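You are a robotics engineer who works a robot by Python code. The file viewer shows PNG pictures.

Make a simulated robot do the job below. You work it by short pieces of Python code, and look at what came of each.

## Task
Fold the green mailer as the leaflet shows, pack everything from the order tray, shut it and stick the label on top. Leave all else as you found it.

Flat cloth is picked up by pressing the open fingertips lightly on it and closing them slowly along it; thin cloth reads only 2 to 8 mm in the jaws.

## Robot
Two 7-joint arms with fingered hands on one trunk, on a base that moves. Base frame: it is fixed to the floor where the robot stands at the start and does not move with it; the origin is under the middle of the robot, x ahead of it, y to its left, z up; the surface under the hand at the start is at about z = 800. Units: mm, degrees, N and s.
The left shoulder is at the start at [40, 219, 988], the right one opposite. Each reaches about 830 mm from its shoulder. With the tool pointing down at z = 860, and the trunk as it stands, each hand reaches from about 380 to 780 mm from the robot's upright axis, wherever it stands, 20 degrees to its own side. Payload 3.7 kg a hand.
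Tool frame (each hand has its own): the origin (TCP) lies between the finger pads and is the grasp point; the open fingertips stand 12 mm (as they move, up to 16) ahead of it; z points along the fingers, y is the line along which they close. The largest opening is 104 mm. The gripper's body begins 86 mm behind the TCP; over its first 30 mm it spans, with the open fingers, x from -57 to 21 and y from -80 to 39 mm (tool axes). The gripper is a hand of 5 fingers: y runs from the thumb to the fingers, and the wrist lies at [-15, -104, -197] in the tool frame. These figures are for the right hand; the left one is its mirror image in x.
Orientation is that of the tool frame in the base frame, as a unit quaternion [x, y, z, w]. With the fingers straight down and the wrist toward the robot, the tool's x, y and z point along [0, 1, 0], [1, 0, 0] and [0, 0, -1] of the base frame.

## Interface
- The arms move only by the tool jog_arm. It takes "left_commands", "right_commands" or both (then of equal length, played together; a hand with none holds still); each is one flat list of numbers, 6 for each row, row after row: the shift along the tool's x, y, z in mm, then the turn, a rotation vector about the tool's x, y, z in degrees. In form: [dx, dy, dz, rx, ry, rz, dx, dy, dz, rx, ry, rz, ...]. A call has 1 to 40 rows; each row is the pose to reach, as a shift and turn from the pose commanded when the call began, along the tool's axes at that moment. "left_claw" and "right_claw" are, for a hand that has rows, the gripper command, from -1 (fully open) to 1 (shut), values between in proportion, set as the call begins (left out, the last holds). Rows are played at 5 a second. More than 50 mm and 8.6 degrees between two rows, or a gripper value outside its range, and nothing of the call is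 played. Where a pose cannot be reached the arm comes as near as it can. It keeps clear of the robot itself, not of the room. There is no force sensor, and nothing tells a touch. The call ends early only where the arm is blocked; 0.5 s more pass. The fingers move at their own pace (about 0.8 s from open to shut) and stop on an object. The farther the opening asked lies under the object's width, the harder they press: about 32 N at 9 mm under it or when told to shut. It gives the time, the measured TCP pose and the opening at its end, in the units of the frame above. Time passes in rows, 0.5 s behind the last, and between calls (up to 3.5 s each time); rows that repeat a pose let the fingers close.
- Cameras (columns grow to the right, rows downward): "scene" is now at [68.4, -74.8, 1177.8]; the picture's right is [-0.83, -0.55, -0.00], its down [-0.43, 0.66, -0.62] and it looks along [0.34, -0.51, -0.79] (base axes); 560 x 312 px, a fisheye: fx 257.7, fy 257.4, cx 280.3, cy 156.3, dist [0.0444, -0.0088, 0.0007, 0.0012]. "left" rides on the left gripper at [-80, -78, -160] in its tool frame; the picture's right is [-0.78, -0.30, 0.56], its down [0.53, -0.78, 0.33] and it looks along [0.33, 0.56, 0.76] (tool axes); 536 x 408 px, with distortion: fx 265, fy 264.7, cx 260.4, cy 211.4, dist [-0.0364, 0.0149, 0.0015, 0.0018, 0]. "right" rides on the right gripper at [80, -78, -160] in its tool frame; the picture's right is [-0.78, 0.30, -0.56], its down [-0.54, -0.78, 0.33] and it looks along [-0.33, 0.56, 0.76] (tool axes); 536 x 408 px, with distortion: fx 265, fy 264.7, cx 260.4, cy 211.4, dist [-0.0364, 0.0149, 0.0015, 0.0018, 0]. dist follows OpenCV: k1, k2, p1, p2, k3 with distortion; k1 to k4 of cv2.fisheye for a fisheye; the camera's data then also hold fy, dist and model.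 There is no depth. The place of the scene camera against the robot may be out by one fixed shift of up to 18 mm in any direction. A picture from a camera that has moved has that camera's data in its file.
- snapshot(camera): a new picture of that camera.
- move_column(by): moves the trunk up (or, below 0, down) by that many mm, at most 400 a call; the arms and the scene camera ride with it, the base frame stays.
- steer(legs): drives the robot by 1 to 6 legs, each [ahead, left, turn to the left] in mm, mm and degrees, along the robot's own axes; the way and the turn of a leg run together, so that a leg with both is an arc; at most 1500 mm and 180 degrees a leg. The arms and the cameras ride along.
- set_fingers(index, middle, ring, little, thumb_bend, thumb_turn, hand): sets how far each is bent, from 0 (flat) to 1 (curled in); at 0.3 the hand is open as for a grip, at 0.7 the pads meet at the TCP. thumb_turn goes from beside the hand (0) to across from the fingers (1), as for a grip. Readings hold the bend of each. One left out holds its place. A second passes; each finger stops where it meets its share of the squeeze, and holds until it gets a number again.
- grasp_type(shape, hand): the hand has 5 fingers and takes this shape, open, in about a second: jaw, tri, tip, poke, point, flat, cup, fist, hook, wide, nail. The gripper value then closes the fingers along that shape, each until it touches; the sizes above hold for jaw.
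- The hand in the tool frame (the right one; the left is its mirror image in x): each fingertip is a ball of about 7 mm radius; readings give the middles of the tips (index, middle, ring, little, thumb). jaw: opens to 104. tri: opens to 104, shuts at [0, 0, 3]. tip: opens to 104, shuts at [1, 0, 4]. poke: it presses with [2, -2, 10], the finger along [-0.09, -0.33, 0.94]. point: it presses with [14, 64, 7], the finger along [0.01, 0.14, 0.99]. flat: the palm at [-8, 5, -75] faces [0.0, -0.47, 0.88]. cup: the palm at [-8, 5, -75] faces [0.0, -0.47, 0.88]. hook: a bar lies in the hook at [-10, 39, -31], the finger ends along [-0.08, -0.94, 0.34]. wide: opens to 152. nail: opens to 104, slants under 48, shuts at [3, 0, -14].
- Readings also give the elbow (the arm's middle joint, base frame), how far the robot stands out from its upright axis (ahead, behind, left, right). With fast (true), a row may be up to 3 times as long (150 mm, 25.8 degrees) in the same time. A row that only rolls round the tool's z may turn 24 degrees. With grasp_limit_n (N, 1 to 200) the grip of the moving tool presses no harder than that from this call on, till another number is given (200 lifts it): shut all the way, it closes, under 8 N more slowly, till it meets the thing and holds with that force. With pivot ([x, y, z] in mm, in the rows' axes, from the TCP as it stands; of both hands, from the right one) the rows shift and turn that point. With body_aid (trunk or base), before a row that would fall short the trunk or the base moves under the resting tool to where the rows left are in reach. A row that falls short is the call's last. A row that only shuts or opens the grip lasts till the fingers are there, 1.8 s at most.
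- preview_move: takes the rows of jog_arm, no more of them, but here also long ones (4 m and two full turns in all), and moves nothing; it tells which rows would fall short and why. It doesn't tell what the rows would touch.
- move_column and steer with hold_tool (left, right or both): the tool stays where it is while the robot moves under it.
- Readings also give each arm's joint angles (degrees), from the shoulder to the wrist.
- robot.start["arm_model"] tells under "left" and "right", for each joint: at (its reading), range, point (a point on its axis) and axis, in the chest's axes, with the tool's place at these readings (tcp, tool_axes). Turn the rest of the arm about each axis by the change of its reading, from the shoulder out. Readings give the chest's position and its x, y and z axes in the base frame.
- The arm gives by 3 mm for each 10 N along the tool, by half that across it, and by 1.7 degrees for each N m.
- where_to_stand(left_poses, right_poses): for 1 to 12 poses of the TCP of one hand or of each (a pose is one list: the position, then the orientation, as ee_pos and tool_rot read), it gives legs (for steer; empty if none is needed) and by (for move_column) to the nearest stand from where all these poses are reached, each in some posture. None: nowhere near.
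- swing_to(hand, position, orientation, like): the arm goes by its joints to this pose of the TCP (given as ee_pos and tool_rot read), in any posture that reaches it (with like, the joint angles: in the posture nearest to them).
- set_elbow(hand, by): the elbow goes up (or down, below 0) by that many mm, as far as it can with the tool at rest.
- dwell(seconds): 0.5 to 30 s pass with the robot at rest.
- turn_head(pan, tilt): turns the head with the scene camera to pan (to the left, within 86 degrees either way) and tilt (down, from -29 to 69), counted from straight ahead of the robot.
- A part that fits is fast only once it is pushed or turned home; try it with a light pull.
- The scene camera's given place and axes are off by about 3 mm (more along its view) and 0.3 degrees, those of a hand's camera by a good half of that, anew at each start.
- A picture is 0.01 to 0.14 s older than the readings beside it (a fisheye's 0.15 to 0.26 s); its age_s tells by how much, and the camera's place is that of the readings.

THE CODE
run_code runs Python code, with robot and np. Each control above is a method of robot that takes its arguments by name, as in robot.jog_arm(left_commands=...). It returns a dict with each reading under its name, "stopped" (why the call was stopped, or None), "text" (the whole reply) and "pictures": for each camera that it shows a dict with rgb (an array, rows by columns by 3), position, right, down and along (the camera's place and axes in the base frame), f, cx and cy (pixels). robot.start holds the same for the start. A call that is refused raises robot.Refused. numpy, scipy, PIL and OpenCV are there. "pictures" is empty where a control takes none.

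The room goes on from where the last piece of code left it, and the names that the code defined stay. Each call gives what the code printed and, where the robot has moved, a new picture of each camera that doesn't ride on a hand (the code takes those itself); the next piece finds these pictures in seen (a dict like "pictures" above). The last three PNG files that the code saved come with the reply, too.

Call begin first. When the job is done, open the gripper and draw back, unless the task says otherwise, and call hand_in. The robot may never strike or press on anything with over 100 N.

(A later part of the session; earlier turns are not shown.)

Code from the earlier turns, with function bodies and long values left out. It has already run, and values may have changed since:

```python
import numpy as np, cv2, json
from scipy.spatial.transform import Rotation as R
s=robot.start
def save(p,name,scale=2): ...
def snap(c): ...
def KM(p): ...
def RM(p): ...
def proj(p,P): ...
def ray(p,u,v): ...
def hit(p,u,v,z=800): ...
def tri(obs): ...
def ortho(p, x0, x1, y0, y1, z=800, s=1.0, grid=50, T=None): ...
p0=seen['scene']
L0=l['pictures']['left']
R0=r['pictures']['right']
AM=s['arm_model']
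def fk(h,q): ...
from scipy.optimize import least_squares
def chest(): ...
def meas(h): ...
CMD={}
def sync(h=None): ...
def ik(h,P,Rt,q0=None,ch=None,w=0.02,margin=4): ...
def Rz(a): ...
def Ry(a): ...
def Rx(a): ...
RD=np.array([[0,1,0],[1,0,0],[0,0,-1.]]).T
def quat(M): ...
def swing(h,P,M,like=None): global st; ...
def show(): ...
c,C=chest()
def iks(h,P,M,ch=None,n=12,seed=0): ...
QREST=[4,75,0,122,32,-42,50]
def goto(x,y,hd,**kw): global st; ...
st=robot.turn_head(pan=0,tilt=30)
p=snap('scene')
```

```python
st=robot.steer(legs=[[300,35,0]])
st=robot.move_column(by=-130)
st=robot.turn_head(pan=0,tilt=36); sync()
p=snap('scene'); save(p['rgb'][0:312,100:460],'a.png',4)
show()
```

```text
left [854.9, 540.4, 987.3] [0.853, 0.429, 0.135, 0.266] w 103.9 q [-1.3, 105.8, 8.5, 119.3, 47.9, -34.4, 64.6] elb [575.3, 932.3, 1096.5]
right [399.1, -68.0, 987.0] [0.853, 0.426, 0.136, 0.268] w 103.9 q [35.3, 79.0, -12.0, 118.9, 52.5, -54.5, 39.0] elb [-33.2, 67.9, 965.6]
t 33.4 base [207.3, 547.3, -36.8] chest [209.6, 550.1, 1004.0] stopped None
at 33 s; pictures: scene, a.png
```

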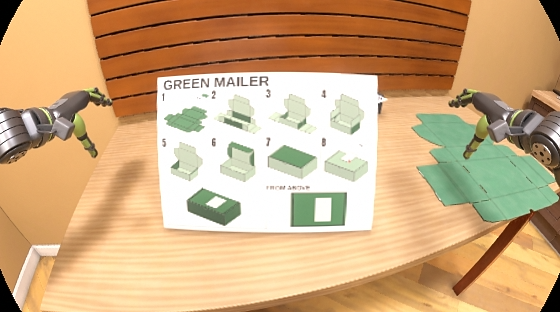

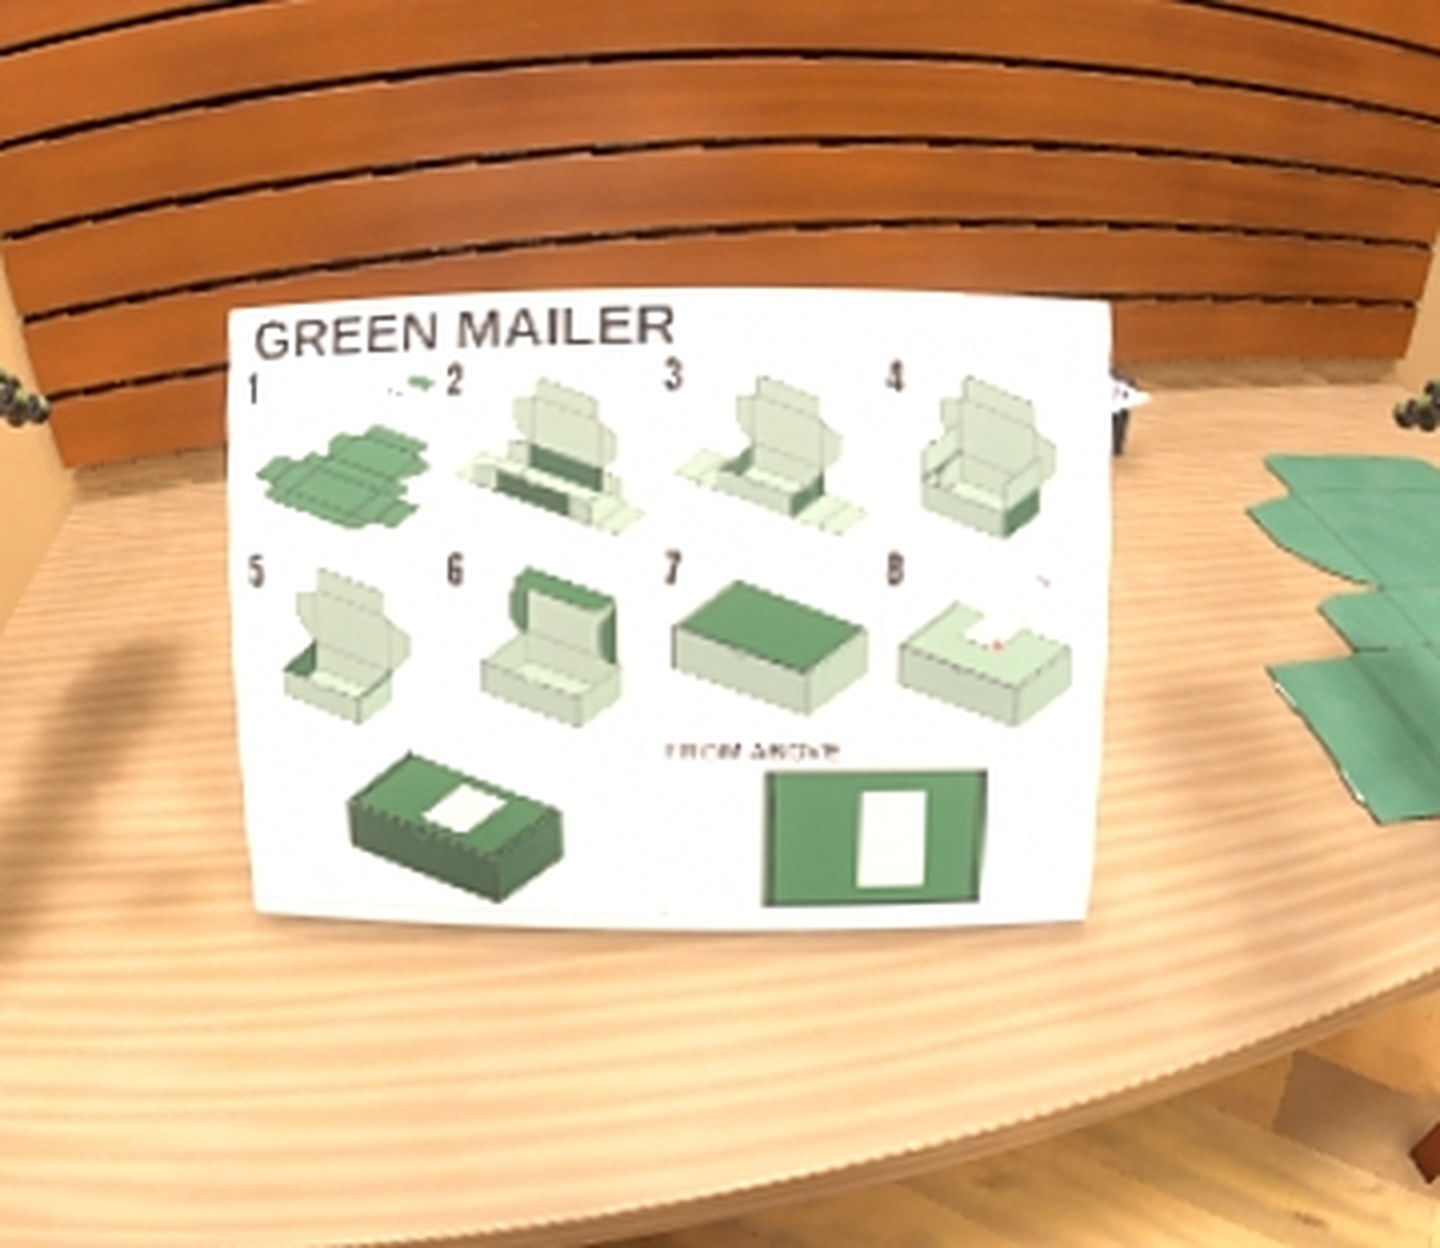

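```python
def interp(A,B,step=30,astep=6):
    (p0_,m0),(p1_,m1)=A,B
    rv=R.from_matrix(m0.T@m1).as_rotvec()
    n=max(1,int(np.ceil(max(np.linalg.norm(p1_-p0_)/step,np.degrees(np.linalg.norm(rv))/astep)-1e-6)))
    return n
def lerp(A,B,t):
    rv=R.from_matrix(A[1].T@B[1]).as_rotvec()
    return (A[0]+(B[0]-A[0])*t, A[1]@R.from_rotvec(rv*t).as_matrix())
def rows_of(base,poses):
    out=[]
    for p_,m in poses:
        out+=list(base[1].T@(p_-base[0]))+list(np.degrees(R.from_matrix(base[1].T@m).as_rotvec()))
    return [float(x) for x in out]
def expand(wl,wr,step,astep):
    W={'left':wl,'right':wr}; W={k:[(np.array(p_,float),np.array(m)) for p_,m in v] for k,v in W.items() if v}
    n=max(len(v) for v in W.values()); cur={k:CMD[k] for k in W}; out={k:[] for k in W}
    for i in range(n):
        tg={k:W[k][min(i,len(W[k])-1)] for k in W}
        m=max(interp(cur[k],tg[k],step,astep) for k in W)
        for k in W: out[k]+=[lerp(cur[k],tg[k],(j+1)/m) for j in range(m)]
        cur=tg
    return out
def play(L=None,Rr=None,step=30,astep=6,quiet=False,**kw):
    global st
    out=expand(L,Rr,step,astep); n=len(next(iter(out.values())))
    for i in range(0,n,40):
        a={k+'_commands':rows_of(CMD[k],v[i:i+40]) for k,v in out.items()}
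        st=robot.jog_arm(**a,**kw)
        for k,v in out.items(): CMD[k]=v[i:i+40][-1]
        if st['stopped']:
            print('STOPPED',st['stopped']); 
            for k in out: print(k,'err',err(k)); sync(k)
            return False
    if not quiet:
        for k in out: print(k,'err',err(k),'q',np.round(st[k+'_joint angles']).tolist())
    return True
def err(h):
    p_,m=meas(h); return np.round(p_-CMD[h][0],1).tolist(),np.round(np.degrees(R.from_matrix(m@CMD[h][1].T).as_rotvec()),1).tolist()
def prev(L=None,Rr=None,step=30,astep=6):
    out=expand(L,Rr,step,astep); n=len(next(iter(out.values())))
    if n>40:
        idx=np.linspace(0,n-1,40).round().astype(int); out={k:[v[i] for i in idx] for k,v in out.items()}
    o=robot.preview_move(**{k+'_commands':rows_of(CMD[k],v) for k,v in out.items()}); print(o['text']); return o
CAM={}
for h,pp in(('left',L0),('right',R0)):
    P=np.array(s[h+'_ee_pos']);M=R.from_quat(s[h+'_tool_rot']).as_matrix()
    CAM[h]=(M.T@(pp['position']-P),M.T@RM(pp).T); print(CAM[h])
def campose(h,pos,target,right):
    z=np.array(target,float)-pos; z/=np.linalg.norm(z); x=np.array(right,float)-z*np.dot(right,z); x/=np.linalg.norm(x)
    Mc=np.array([x,np.cross(z,x),z]).T; M=R.from_matrix(Mc@CAM[h][1].T).as_matrix(); return np.array(pos)-M@CAM[h][0],M
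PL=p
print(hit(p,100+256/4,912/4,815),hit(p,100+1086/4,920/4,815))
print(tri([(p,100+1110/4,302/4),(seen0:=p0,478/2,64/2)]))
```

```text
(array([ -79.74876063,  -76.        , -159.62623587]), array([[-0.77757426,  0.53305869,  0.33354647],
       [-0.2948    , -0.7776    ,  0.5554    ],
       [ 0.55540258,  0.33350928,  0.7617466 ]]))
(array([  80.25257937,  -77.6       , -159.87361729]), array([[-0.77452151, -0.5360393 , -0.33595142],
       [ 0.2961    , -0.7765    ,  0.5563    ],
       [-0.55909324,  0.33128495,  0.76005269]]))
[696.48418325 484.70198942 815.        ] [443.08302277 147.01803605 815.        ]
(array([ 554.15139147,   65.42771538, 1066.42881403]), [14.555504385947795, 14.55550438594802])
at 33 s; pictures: none, as the robot has not moved
```

```python
st=robot.move_column(by=130)
st=robot.steer(legs=[[-330,150,0]]); sync()
ctr=np.array([620,280,945.]); nrm=np.array([-0.8*0.93,0.6*0.93,0.37])
best=None
for ang in range(0,360,30):
    rt=R.from_rotvec(-nrm/np.linalg.norm(nrm)*np.radians(ang)).apply([-0.6,-0.8,0])
    P,M=campose('right',ctr+300*nrm,ctr,rt)
    q,e=ik('right',P,M); print(ang,P.round(),q.round(),round(e,1))
```

```text
0 [531. 352. 952.] [ 39.  16. -23.  81.  19. -32.  49.] 0.0
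30 [544. 364. 958.] [ 32.  -5.  -2.  81.   4. -27.  59.] 0.0
60 [555. 370. 972.] [ 31. -19.   5.  79. -25. -21.  99.] 0.1
90 [562. 368. 989.] [ 35. -12. -13.  74. -53. -39. 168.] 0.1
120 [ 563.  359. 1005.] [ 39. -19.  -3.  78. -38. -47. 168.] 32.8
150 [ 558.  345. 1016.] [ 83.   9. -91.  63.  17. -76. -94.] 0.0
180 [ 547.  329. 1018.] [ 83.   9. -80.  60.  25. -75. -79.] 0.0
210 [ 535.  317. 1012.] [ 82.  12. -70.  60.  32. -72. -63.] 0.0
240 [524. 311. 998.] [ 78.  18. -61.  63.  38. -67. -45.] 0.0
270 [517. 313. 981.] [ 71.  23. -52.  68.  43. -59. -25.] 0.0
300 [516. 322. 965.] [ 63.  27. -46.  74.  43. -49.  -2.] 0.0
330 [521. 337. 954.] [ 52.  27. -38.  79.  35. -38.  25.] 0.0
at 38 s; pictures: scene
```

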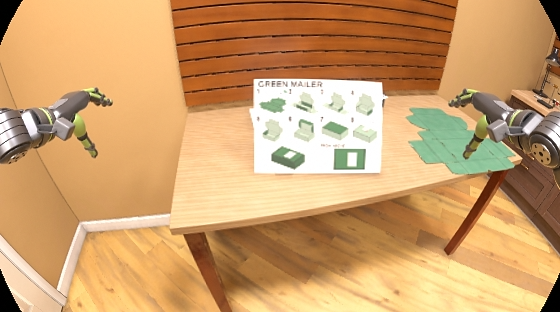

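```python
rt=np.array([-0.6,-0.8,0]); up=np.cross(nrm,rt); up/=np.linalg.norm(up); print(up)
P,M=campose('right',ctr+330*nrm+rt*0,ctr,rt)
play(Rr=[(P-np.array([0.8,-0.6,0])*60,M)])
play(Rr=[(P,M)])
p1=snap('right'); save(p1,'a.png',2.5)
P,M=campose('right',ctr+300*nrm+rt*200,ctr+rt*200,rt)
play(Rr=[(P,M)])
p2=snap('right'); save(p2,'b.png',2.5)
```

```text
[ 0.29573396 -0.22180047  0.92916413]
right err ([0.1, 0.6, -0.8], [0.2, 0.1, 0.1]) q [29.0, 26.0, -26.0, 106.0, 10.0, -42.0, 65.0]
right err ([-0.6, 0.5, -1.0], [0.2, 0.1, 0.1]) q [38.0, 23.0, -28.0, 91.0, 14.0, -36.0, 61.0]
right err ([-0.8, 0.2, 0.0], [0.2, 0.1, -0.2]) q [62.0, 54.0, -68.0, 71.0, 86.0, -3.0, 28.0]
at 45 s; pictures: scene, a.png, b.png
```

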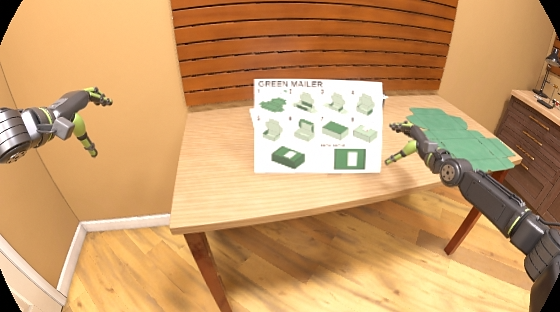

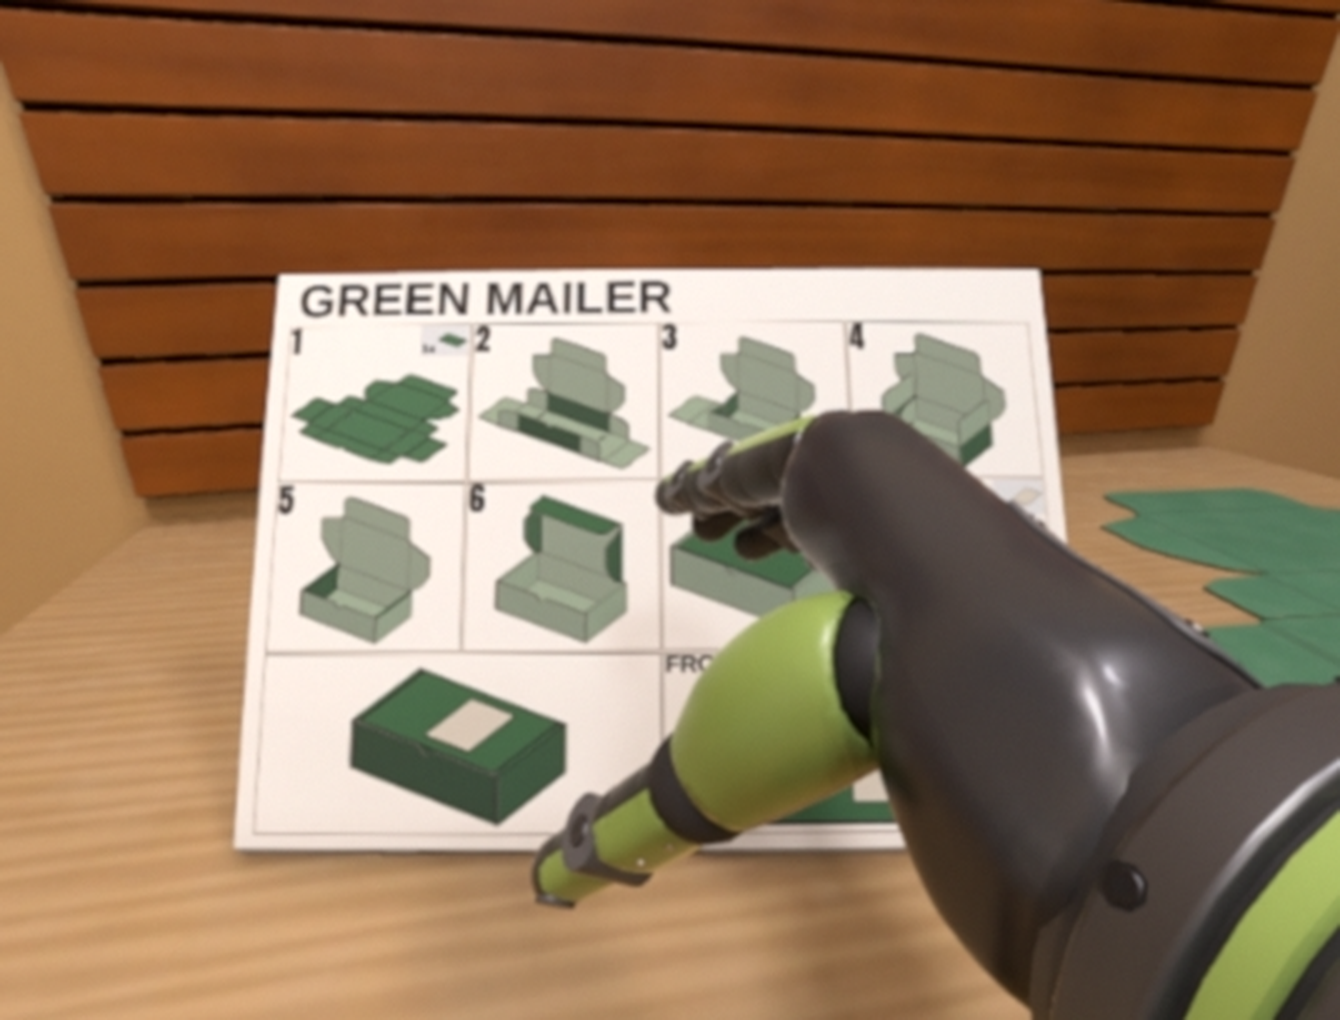

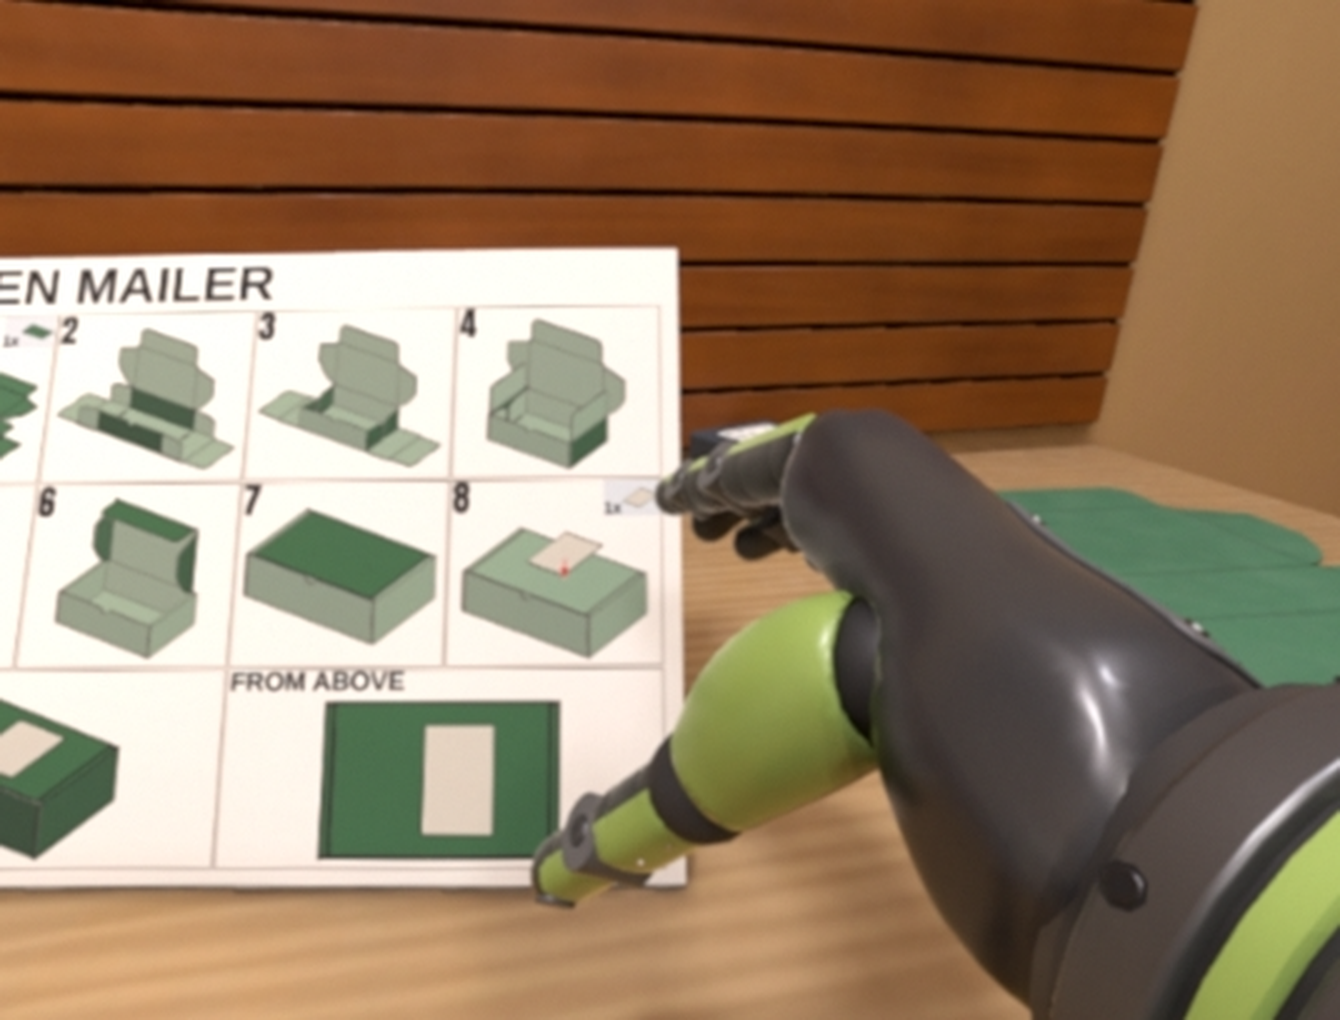

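```python
def restpose(h):
    c,C=chest(); sg=1 if h=='left' else -1
    return c+C@np.array([520,sg*380,-20]), C@Ry(-35)@RD
play(Rr=[restpose('right')])
goto(-170,-70,-31)
st=robot.turn_head(pan=0,tilt=50)
pA=snap('scene'); save(pA,'a.png',2.5)
show()
```

```text
right err ([0.1, 0.4, 1.0], [-0.0, 0.0, -0.1]) q [56.0, 86.0, -38.0, 120.0, 52.0, -48.0, 45.0]
base [-168.2, -68.0, -31.2] None
left [476.3, -14.3, 1117.0] [0.83, 0.471, 0.149, 0.259] w 103.9 q [-1.4, 106.0, 8.4, 119.2, 47.9, -34.2, 64.8] elb [158.0, 346.9, 1219.8]
right [83.1, -662.8, 1113.0] [0.83, 0.469, 0.149, 0.26] w 103.9 q [56.3, 85.8, -37.9, 119.5, 52.4, -48.4, 45.2] elb [-374.6, -566.0, 1127.1]
t 53.9 base [-168.2, -68.0, -31.2] chest [-166.3, -69.3, 1132.9] stopped None
at 54 s; pictures: scene, a.png
```

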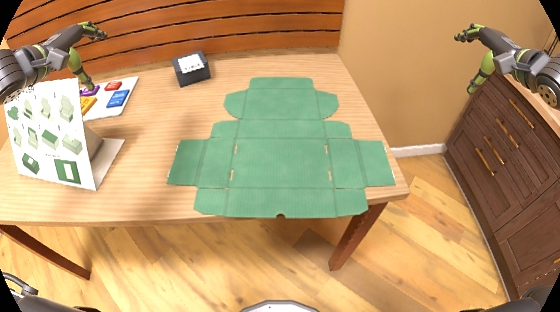

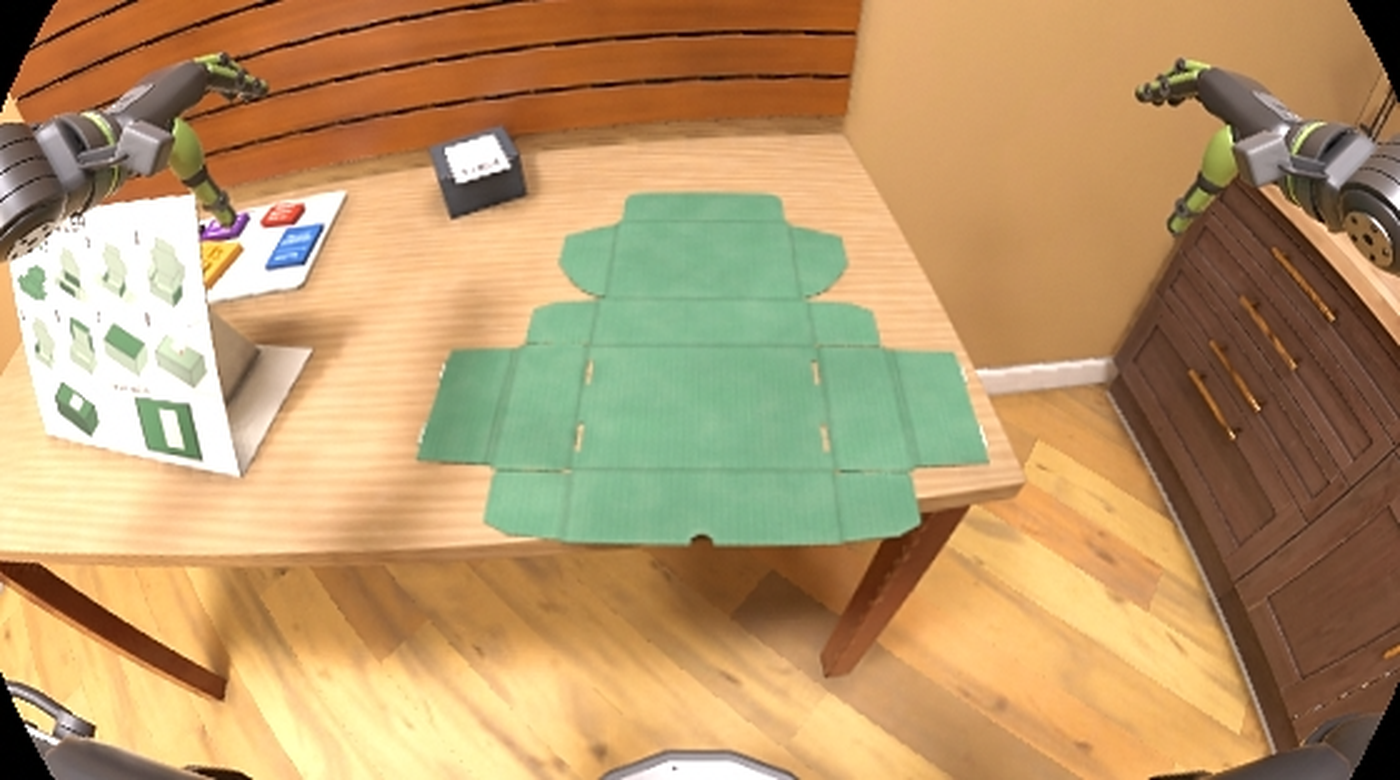

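```python
W0=np.array([275,-335,0.]); WR=Rz(-31.5)
def w2b(p_): return W0+WR@np.array(p_,float)
def b2w(p_): return WR.T@(np.array(p_,float)-W0)
def wp(p_,M): return (w2b(p_),WR@M)
PR=campose('right',w2b([-40,-170,1190]),w2b([40,-170,810]),WR@np.array([0.4,-1,0]))
PLf=campose('left',w2b([-40,170,1190]),w2b([40,170,810]),WR@np.array([-0.4,-1,0]))
print(b2w(PR[0]),b2w(PLf[0]),ik('right',*PR),ik('left',*PLf))
prev([PLf],[PR])
```

```text
[ -34.59659777 -179.06887185  995.29414799] [-35.68603346 179.40819988 996.32688502] (array([ 70.40420077,  49.83155988, -51.09511259, 101.82981599,
        82.8183372 , -89.81313925,  58.02934746]), 0.013800559352184329) (array([-49.29636456, 133.69266829,  45.20217834, 100.96052362,
       119.88015394, -48.75400341,  48.41439819]), 0.029123703601286258)
every row is in reach
left fingertips at the last pose, as now bent (base frame): [[380.0, -196.0, 975.0], [387.0, -182.0, 967.0], [395.0, -168.0, 964.0], [408.0, -150.0, 976.0], [291.0, -134.0, 1017.0]]
right fingertips at the last pose, as now bent (base frame): [[202.0, -491.0, 974.0], [192.0, -503.0, 967.0], [182.0, -517.0, 964.0], [173.0, -536.0, 975.0], [105.0, -439.0, 1017.0]]
at 54 s; pictures: scene
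```

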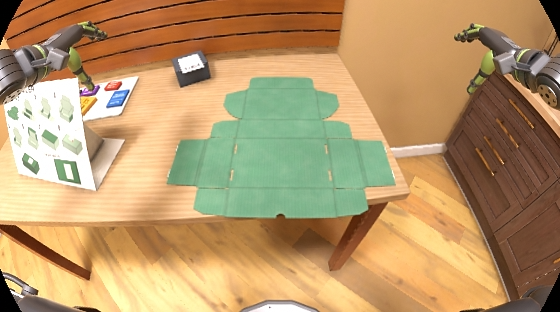

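```python
play([PLf],[PR])
l1=snap('left');r1=snap('right'); save(l1,'a.png',2.5);save(r1,'b.png',2.5)
```

```text
left err ([0.5, 0.2, 0.2], [0.1, 0.2, 0.0]) q [-44.0, 137.0, 38.0, 101.0, 127.0, -44.0, 44.0]
right err ([0.3, 1.0, 0.7], [-0.1, 0.1, -0.2]) q [67.0, 47.0, -46.0, 102.0, 80.0, -94.0, 58.0]
at 57 s; pictures: scene, a.png, b.png
```

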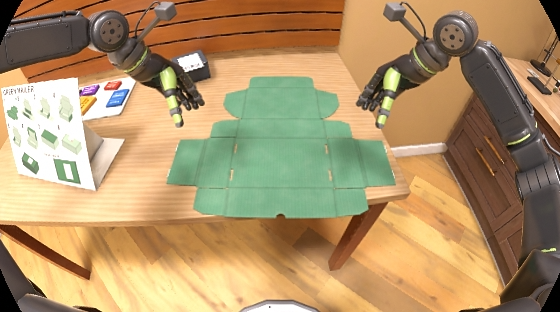

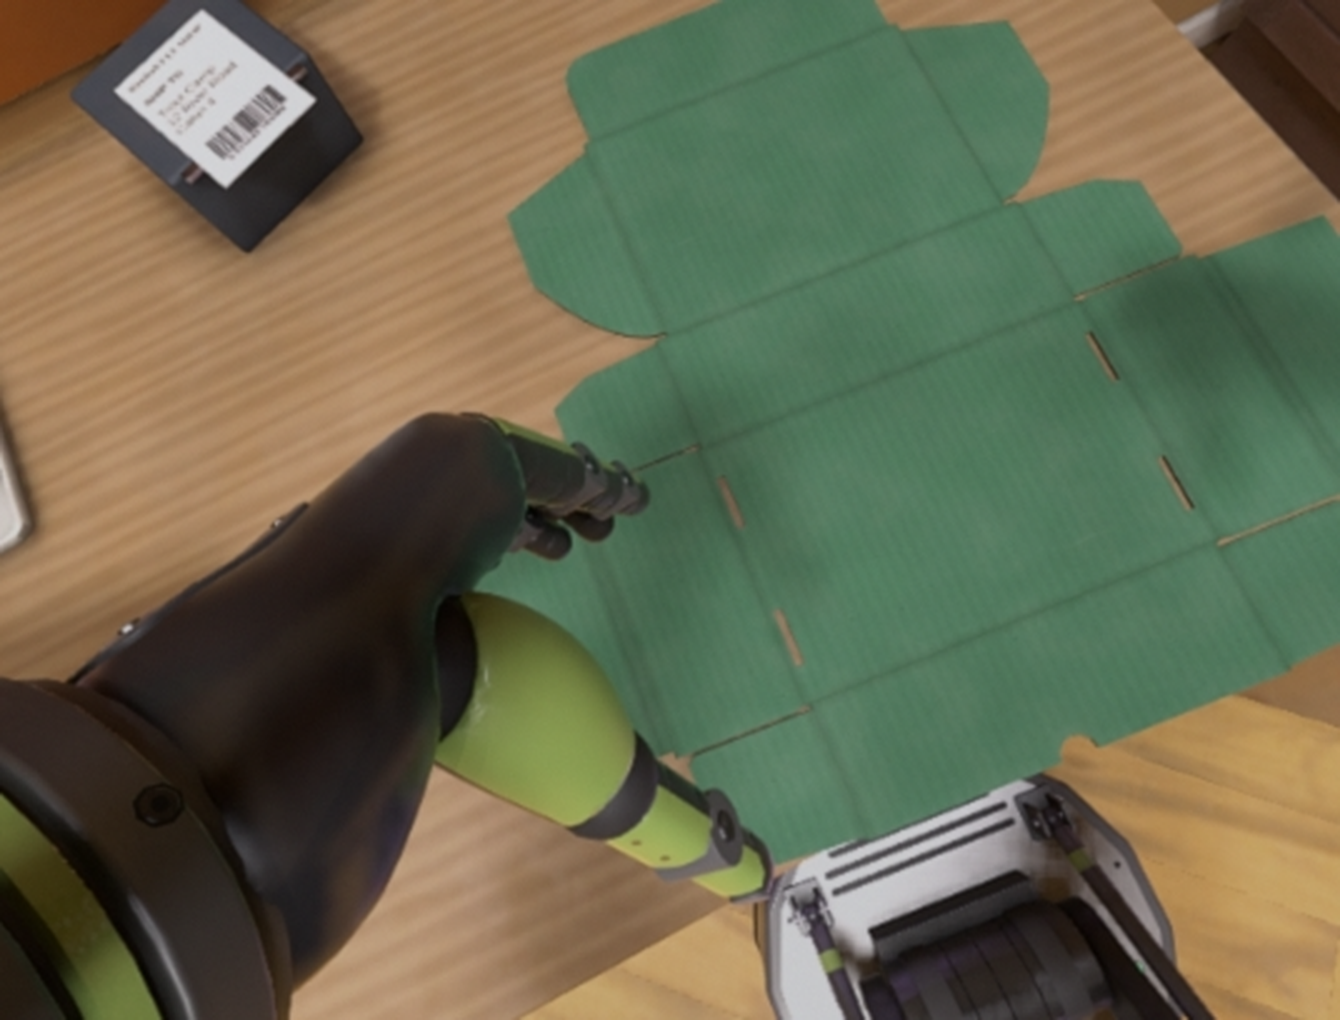

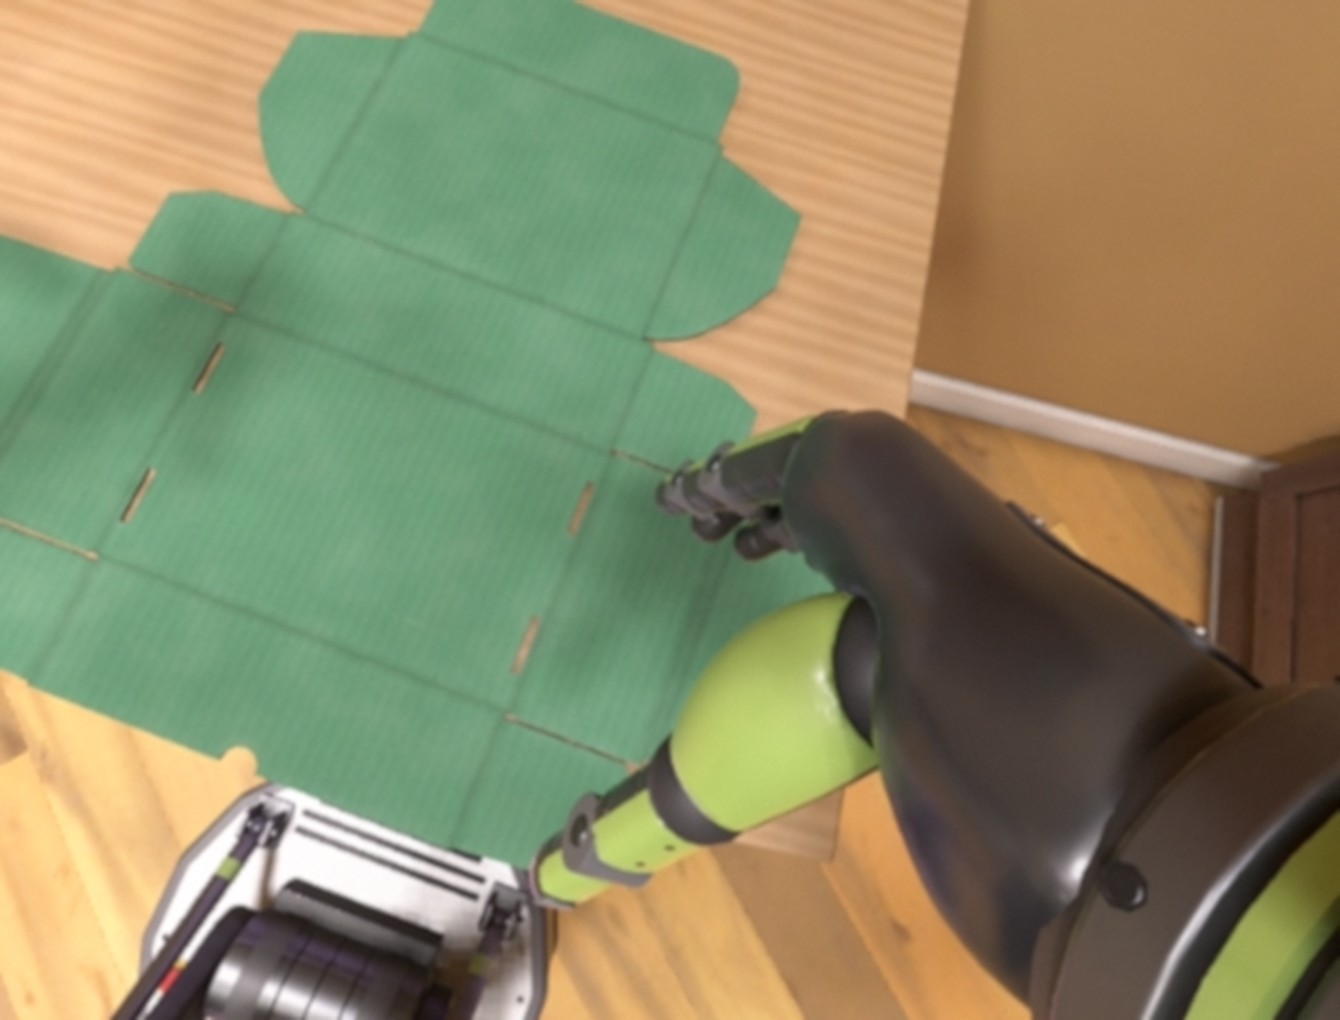

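```python
def px(u,v,sc=2.5): return ((u+0.5)/sc-0.5,(v+0.5)/sc-0.5)
pairs={'slotLB':((732,502),(208,367)),'slotLF':((789,638),(138,495)),'slotRB':((1103,356),(581,508)),'slotRF':((1177,482),(526,645)),
'notch':((1077,736),(241,746)),'dustL':((507,217),(297,31)),'dustR':((1006,21),(802,215)),'earBL':((555,410),(170,193)),'earBR':((1141,181),(756,411)),
'cFL':((810,708),(97,557)),'cFR':((1219,544),(507,717)),'cBL':((699,447),(234,311)),'cBR':((1076,299),(613,453))}
for k,(a,b) in pairs.items():
    X,e=tri([(l1,*px(*a)),(r1,*px(*b))]); print(k,b2w(X).round(1),np.round(e,1))
```

```text
slotLB [ 38.7 120.5 801.6] [0.1 0.1]
slotLF [-47.7 120.6 800. ] [0. 0.]
slotRB [  40.2 -124.1  799.6] [0.2 0.2]
slotRF [ -46.5 -124.8  799.6] [0.3 0.3]
notch [-151.9   -2.2  805.5] [0.1 0.1]
dustL [282.2 185.7 801.4] [0.9 0.9]
dustR [ 288.2 -187.1  798.3] [0.7 0.7]
earBL [136.4 200.8 801.2] [0.5 0.5]
earBR [ 138.6 -203.2  801.2] [0.6 0.6]
cFL [-88.4 124.9 798.7] [0.2 0.2]
cFR [ -87.7 -130.   797.2] [0.3 0.3]
cBL [ 78.8 125.7 799.1] [0.3 0.3]
cBR [  80.7 -129.2  797.4] [0.1 0.1]
at 57 s; pictures: none, as the robot has not moved
```

```python
W0=w2b([-4,-2,0]); WR=Rz(-31.5+0.25)
T=(W0,WR)
oL=ortho(l1,-220,440,-340,340,z=800,s=2,grid=20,T=T); oR=ortho(r1,-220,440,-340,340,z=800,s=2,grid=20,T=T)
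save(oL,'a.png',1);save(oR,'b.png',1)
save(ortho(seen['scene'],-300,750,-450,950,z=800,s=1,grid=50,T=T),'c.png',1)
```

```text
at 57 s; pictures: a.png, b.png, c.png
```

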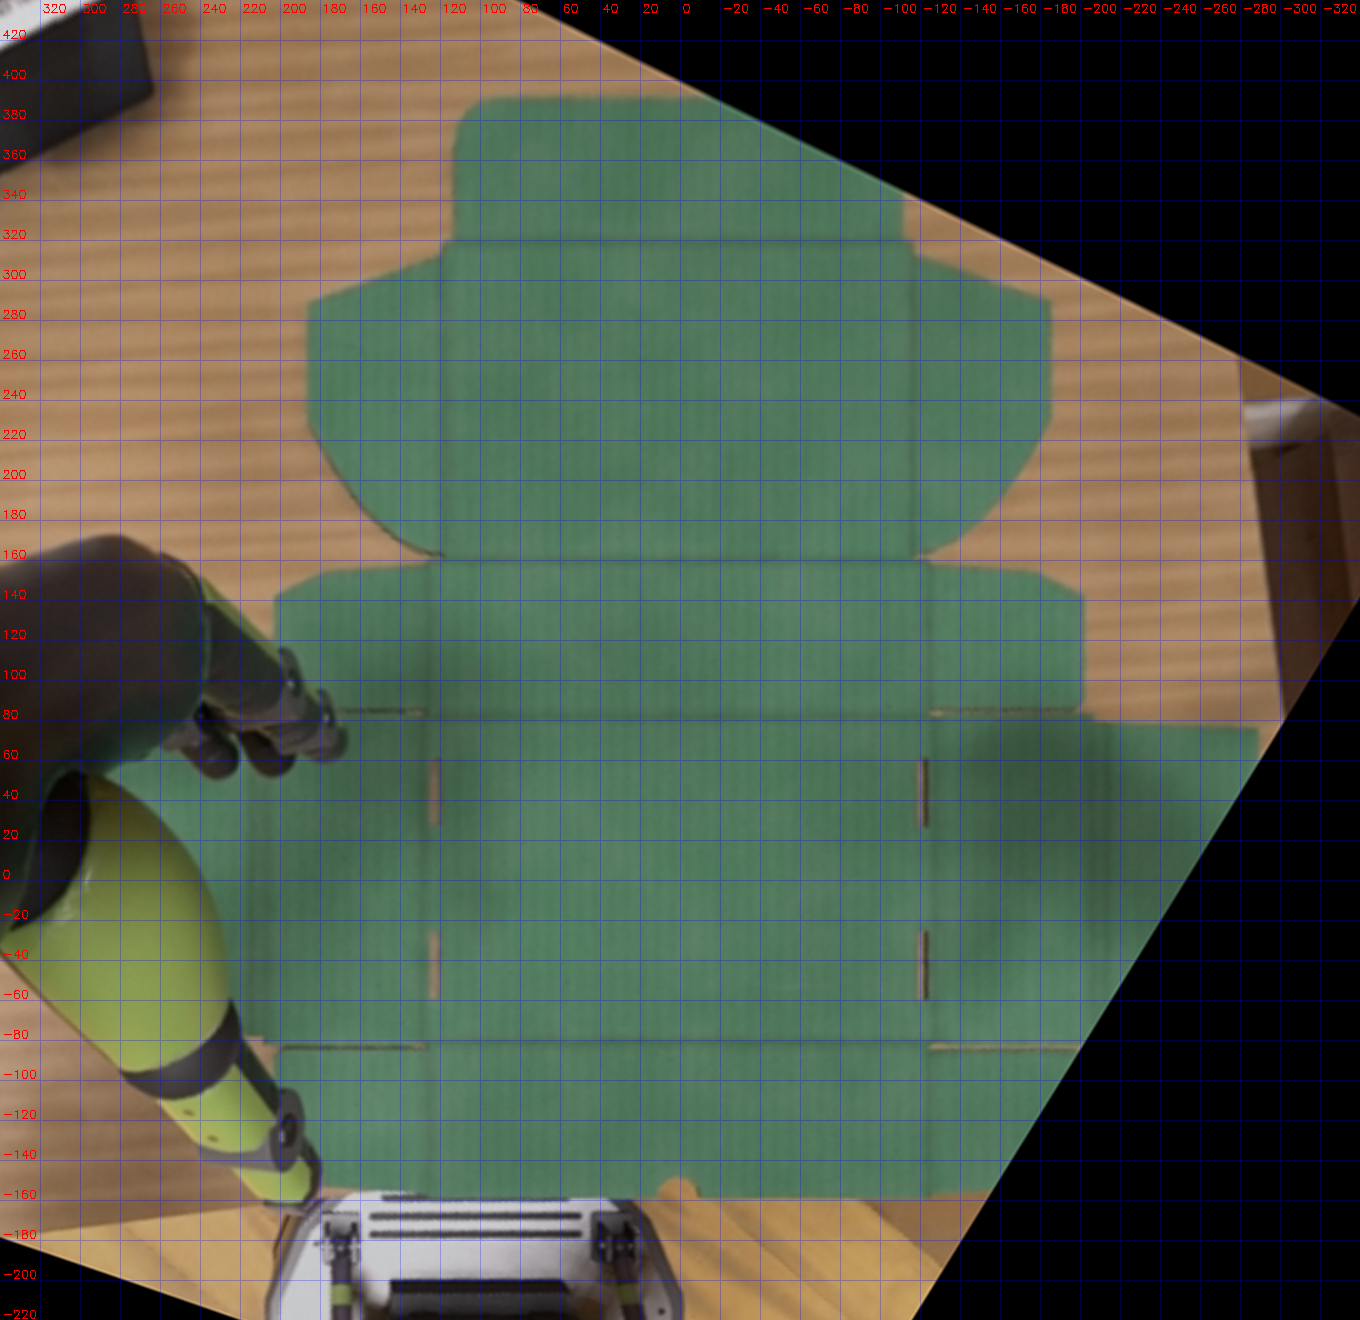

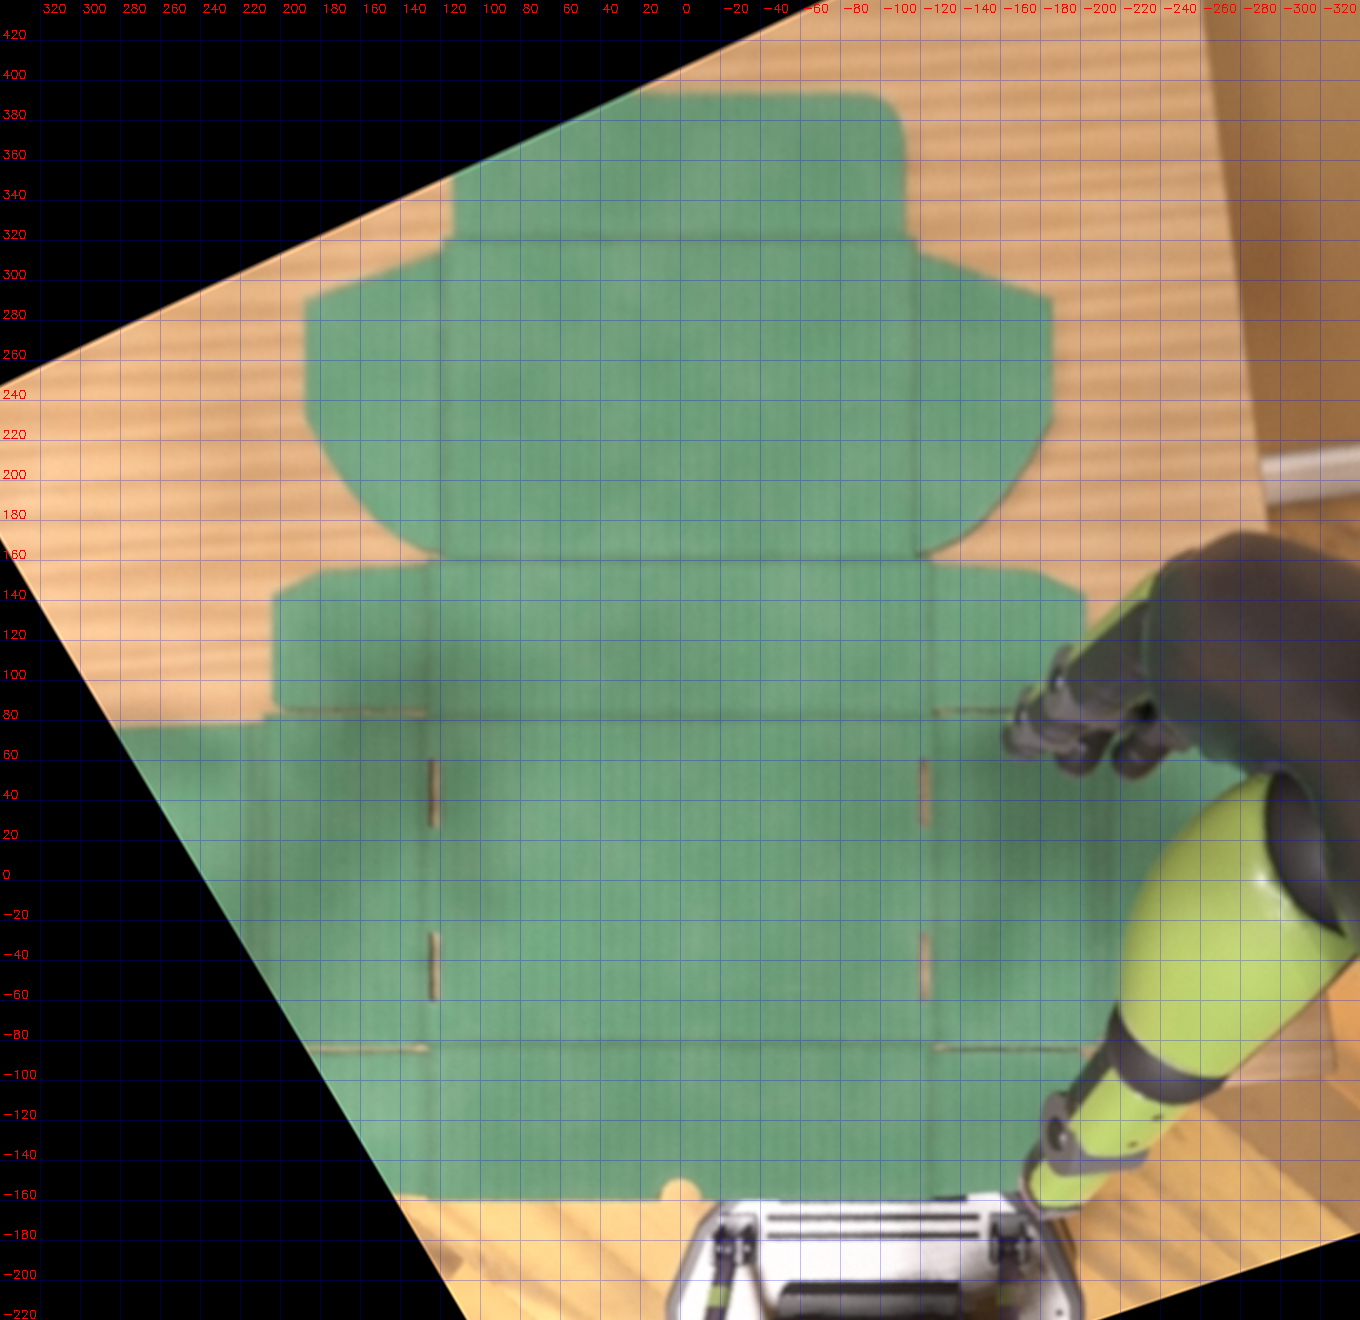

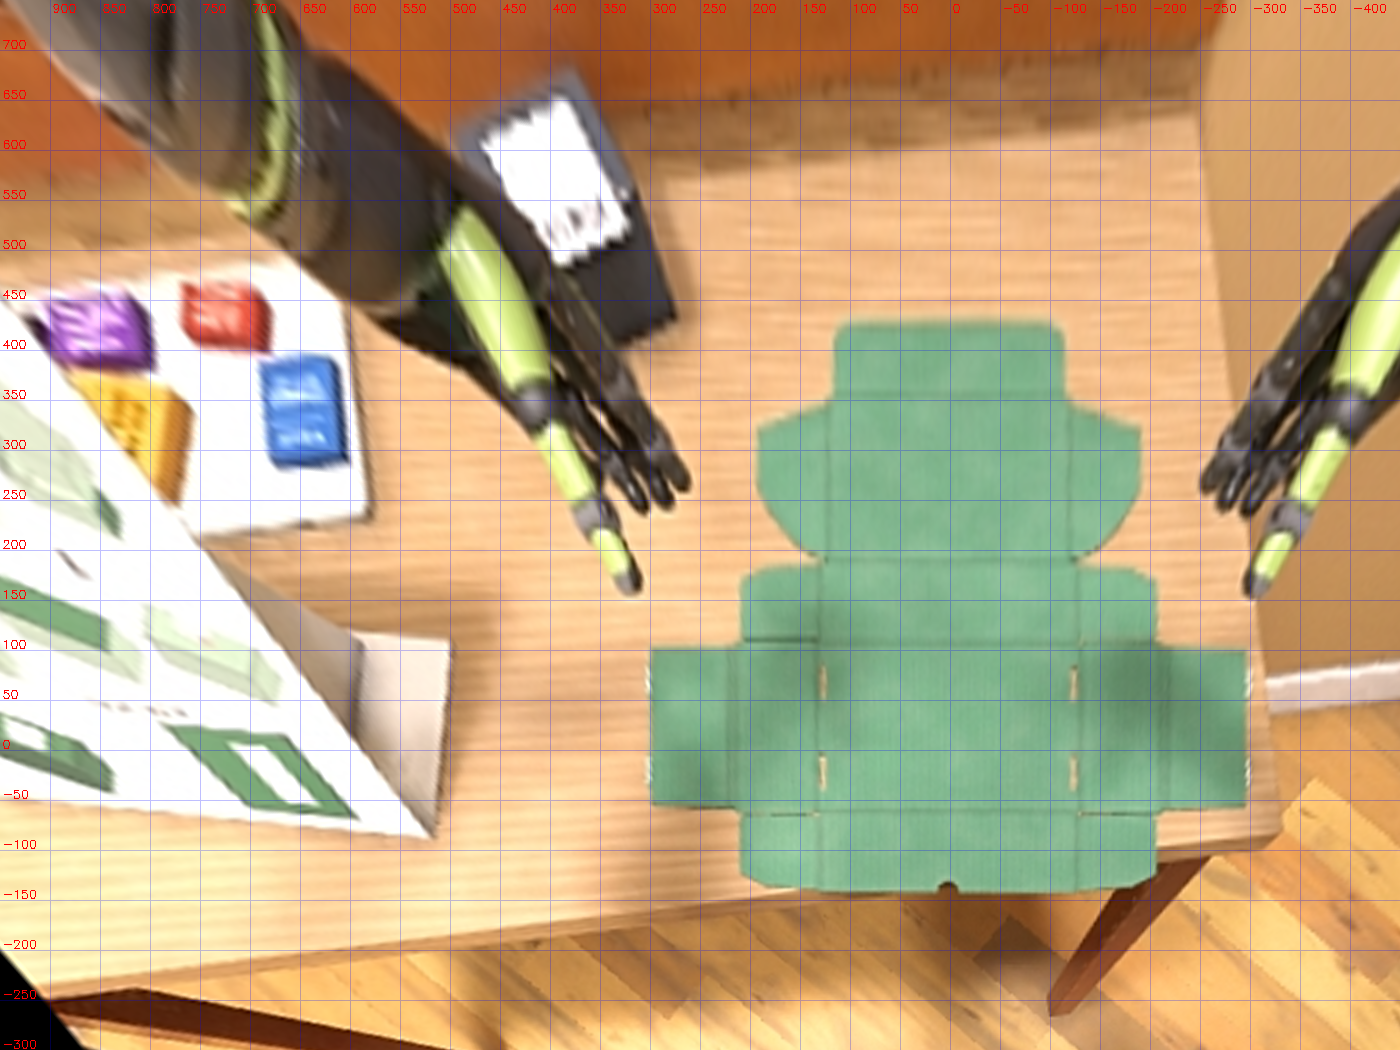

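```python
W0=w2b([0.5,0.3,0]); T=(W0,WR)
sc=seen['scene']
# features found in the scene ortho (1 px/mm, x=750-row, y=950-col)
feat=[((823,683),(43.3,122.5)),((823,773),(-43.3,122.5)),((1074,684),(43.3,-122.5)),((1074,774),(-43.3,-122.5)),((948,883),(-149.5,0)),((757,429),(289,187)),((1141,431),(289,-187))]
T_old=(w2b([-0.5,-0.3,0]),WR)
uv=[proj(sc,T_old[0]+WR@np.array([750-r_,950-c_,800]))[0] for (c_,r_),_ in feat]
Ptrue=np.array([w2b([*q,800]) for _,q in feat])
def f(d):
    pp=dict(sc);pp['position']=sc['position']+d; return (proj(pp,Ptrue)-uv).ravel()
o=least_squares(f,np.zeros(3)); print(o.x,WR.T@o.x,np.abs(o.fun).max())
SOFF=Rz(-st['robot x, y, heading'][2])@o.x
def snap(c):
    p=robot.snapshot(camera=c)['pictures'][c]
    if c=='scene': p['position']=p['position']+Rz(st['robot x, y, heading'][2])@SOFF
    return p
def shape(h,sh):
    global st
    st=robot.grasp_type(shape=sh,hand=h); return st
def fingers(h,**kw):
    global st
    st=robot.set_fingers(hand=h,**kw); return st
# show right hand from its side
Mside=np.array([[-0.8,0,0.6],[0,1,0],[0,0,0]])
M=WR@Rz(90)@Ry(-53)@RD
P=w2b([-60,-40,1060])
print(ik('right',P,M)); 
play([restpose('left')],[(P,M)])
ims=[]
for sh in['jaw','poke','point','flat','hook','nail']:
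    shape('right',sh); p=snap('scene'); u,v=proj(p,P)[0].astype(int); print(sh,st['right_bend'],st['right_fingertips'])
    ims.append(p['rgb'][0:200,200:440])
save(np.vstack([np.hstack(ims[:3]),np.hstack(ims[3:])]),'a.png',2)
```

```text
[ -8.52160792   3.82424776 -14.5758145 ] [ -9.26914124  -1.15138749 -14.5758145 ] 0.3997530626839705
(array([ 38.36711128,  17.46983836,  -8.27539289,  98.57735943,
       106.24584986, -79.3406163 , -45.89409351]), 0.0231900163787401)
left err ([0.3, 1.8, 0.3], [-0.0, 0.3, -0.1]) q [1.0, 106.0, 5.0, 119.0, 48.0, -33.0, 65.0]
right err ([-0.5, 0.4, -0.0], [-0.1, -0.1, -0.0]) q [42.0, 29.0, -22.0, 98.0, 118.0, -67.0, -51.0]
jaw [0.3, 0.3, 0.3, 0.3, 0.3, 0.97] [[5.9, 58.7, 3.3], [-10.8, 59.0, 3.7], [-27.9, 59.4, -0.2], [-42.3, 57.3, -18.7], [0.3, -57.6, 1.6]]
poke [0.71, 0.9, 0.93, 0.93, 1.0, 0.93] [[1.8, 2.5, 4.1], [-9.3, -3.8, -42.5], [-24.8, -7.9, -51.8], [-37.6, -9.3, -58.1], [11.2, 1.0, -37.7]]
point [0.28, 0.98, 0.96, 0.96, 1.0, 0.62] [[12.4, 60.0, 2.4], [-9.6, -6.8, -55.0], [-25.5, -10.8, -57.5], [-38.1, -9.9, -61.2], [17.7, 32.8, -26.7]]
flat [0.02, 0.03, 0.08, 0.15, 0.32, 0.05] [[10.9, 91.8, -20.6], [-11.4, 102.9, -15.9], [-32.2, 88.3, -15.0], [-56.4, 65.6, -27.1], [40.9, 57.1, -47.3]]
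hook [0.56, 0.48, 0.55, 0.64, 0.33, 0.17] [[7.4, 34.5, -14.4], [-10.2, 39.5, -8.1], [-28.6, 33.7, -14.5], [-46.9, 24.4, -28.5], [48.2, 49.6, -41.9]]
nail [0.32, 0.9, 0.92, 0.94, 0.33, 0.93] [[-0.2, 55.4, 3.2], [-9.2, -1.7, -42.8], [-24.8, -6.4, -50.8], [-36.5, -8.4, -58.9], [7.5, -53.0, 4.4]]
at 69 s; pictures: scene, a.png
```

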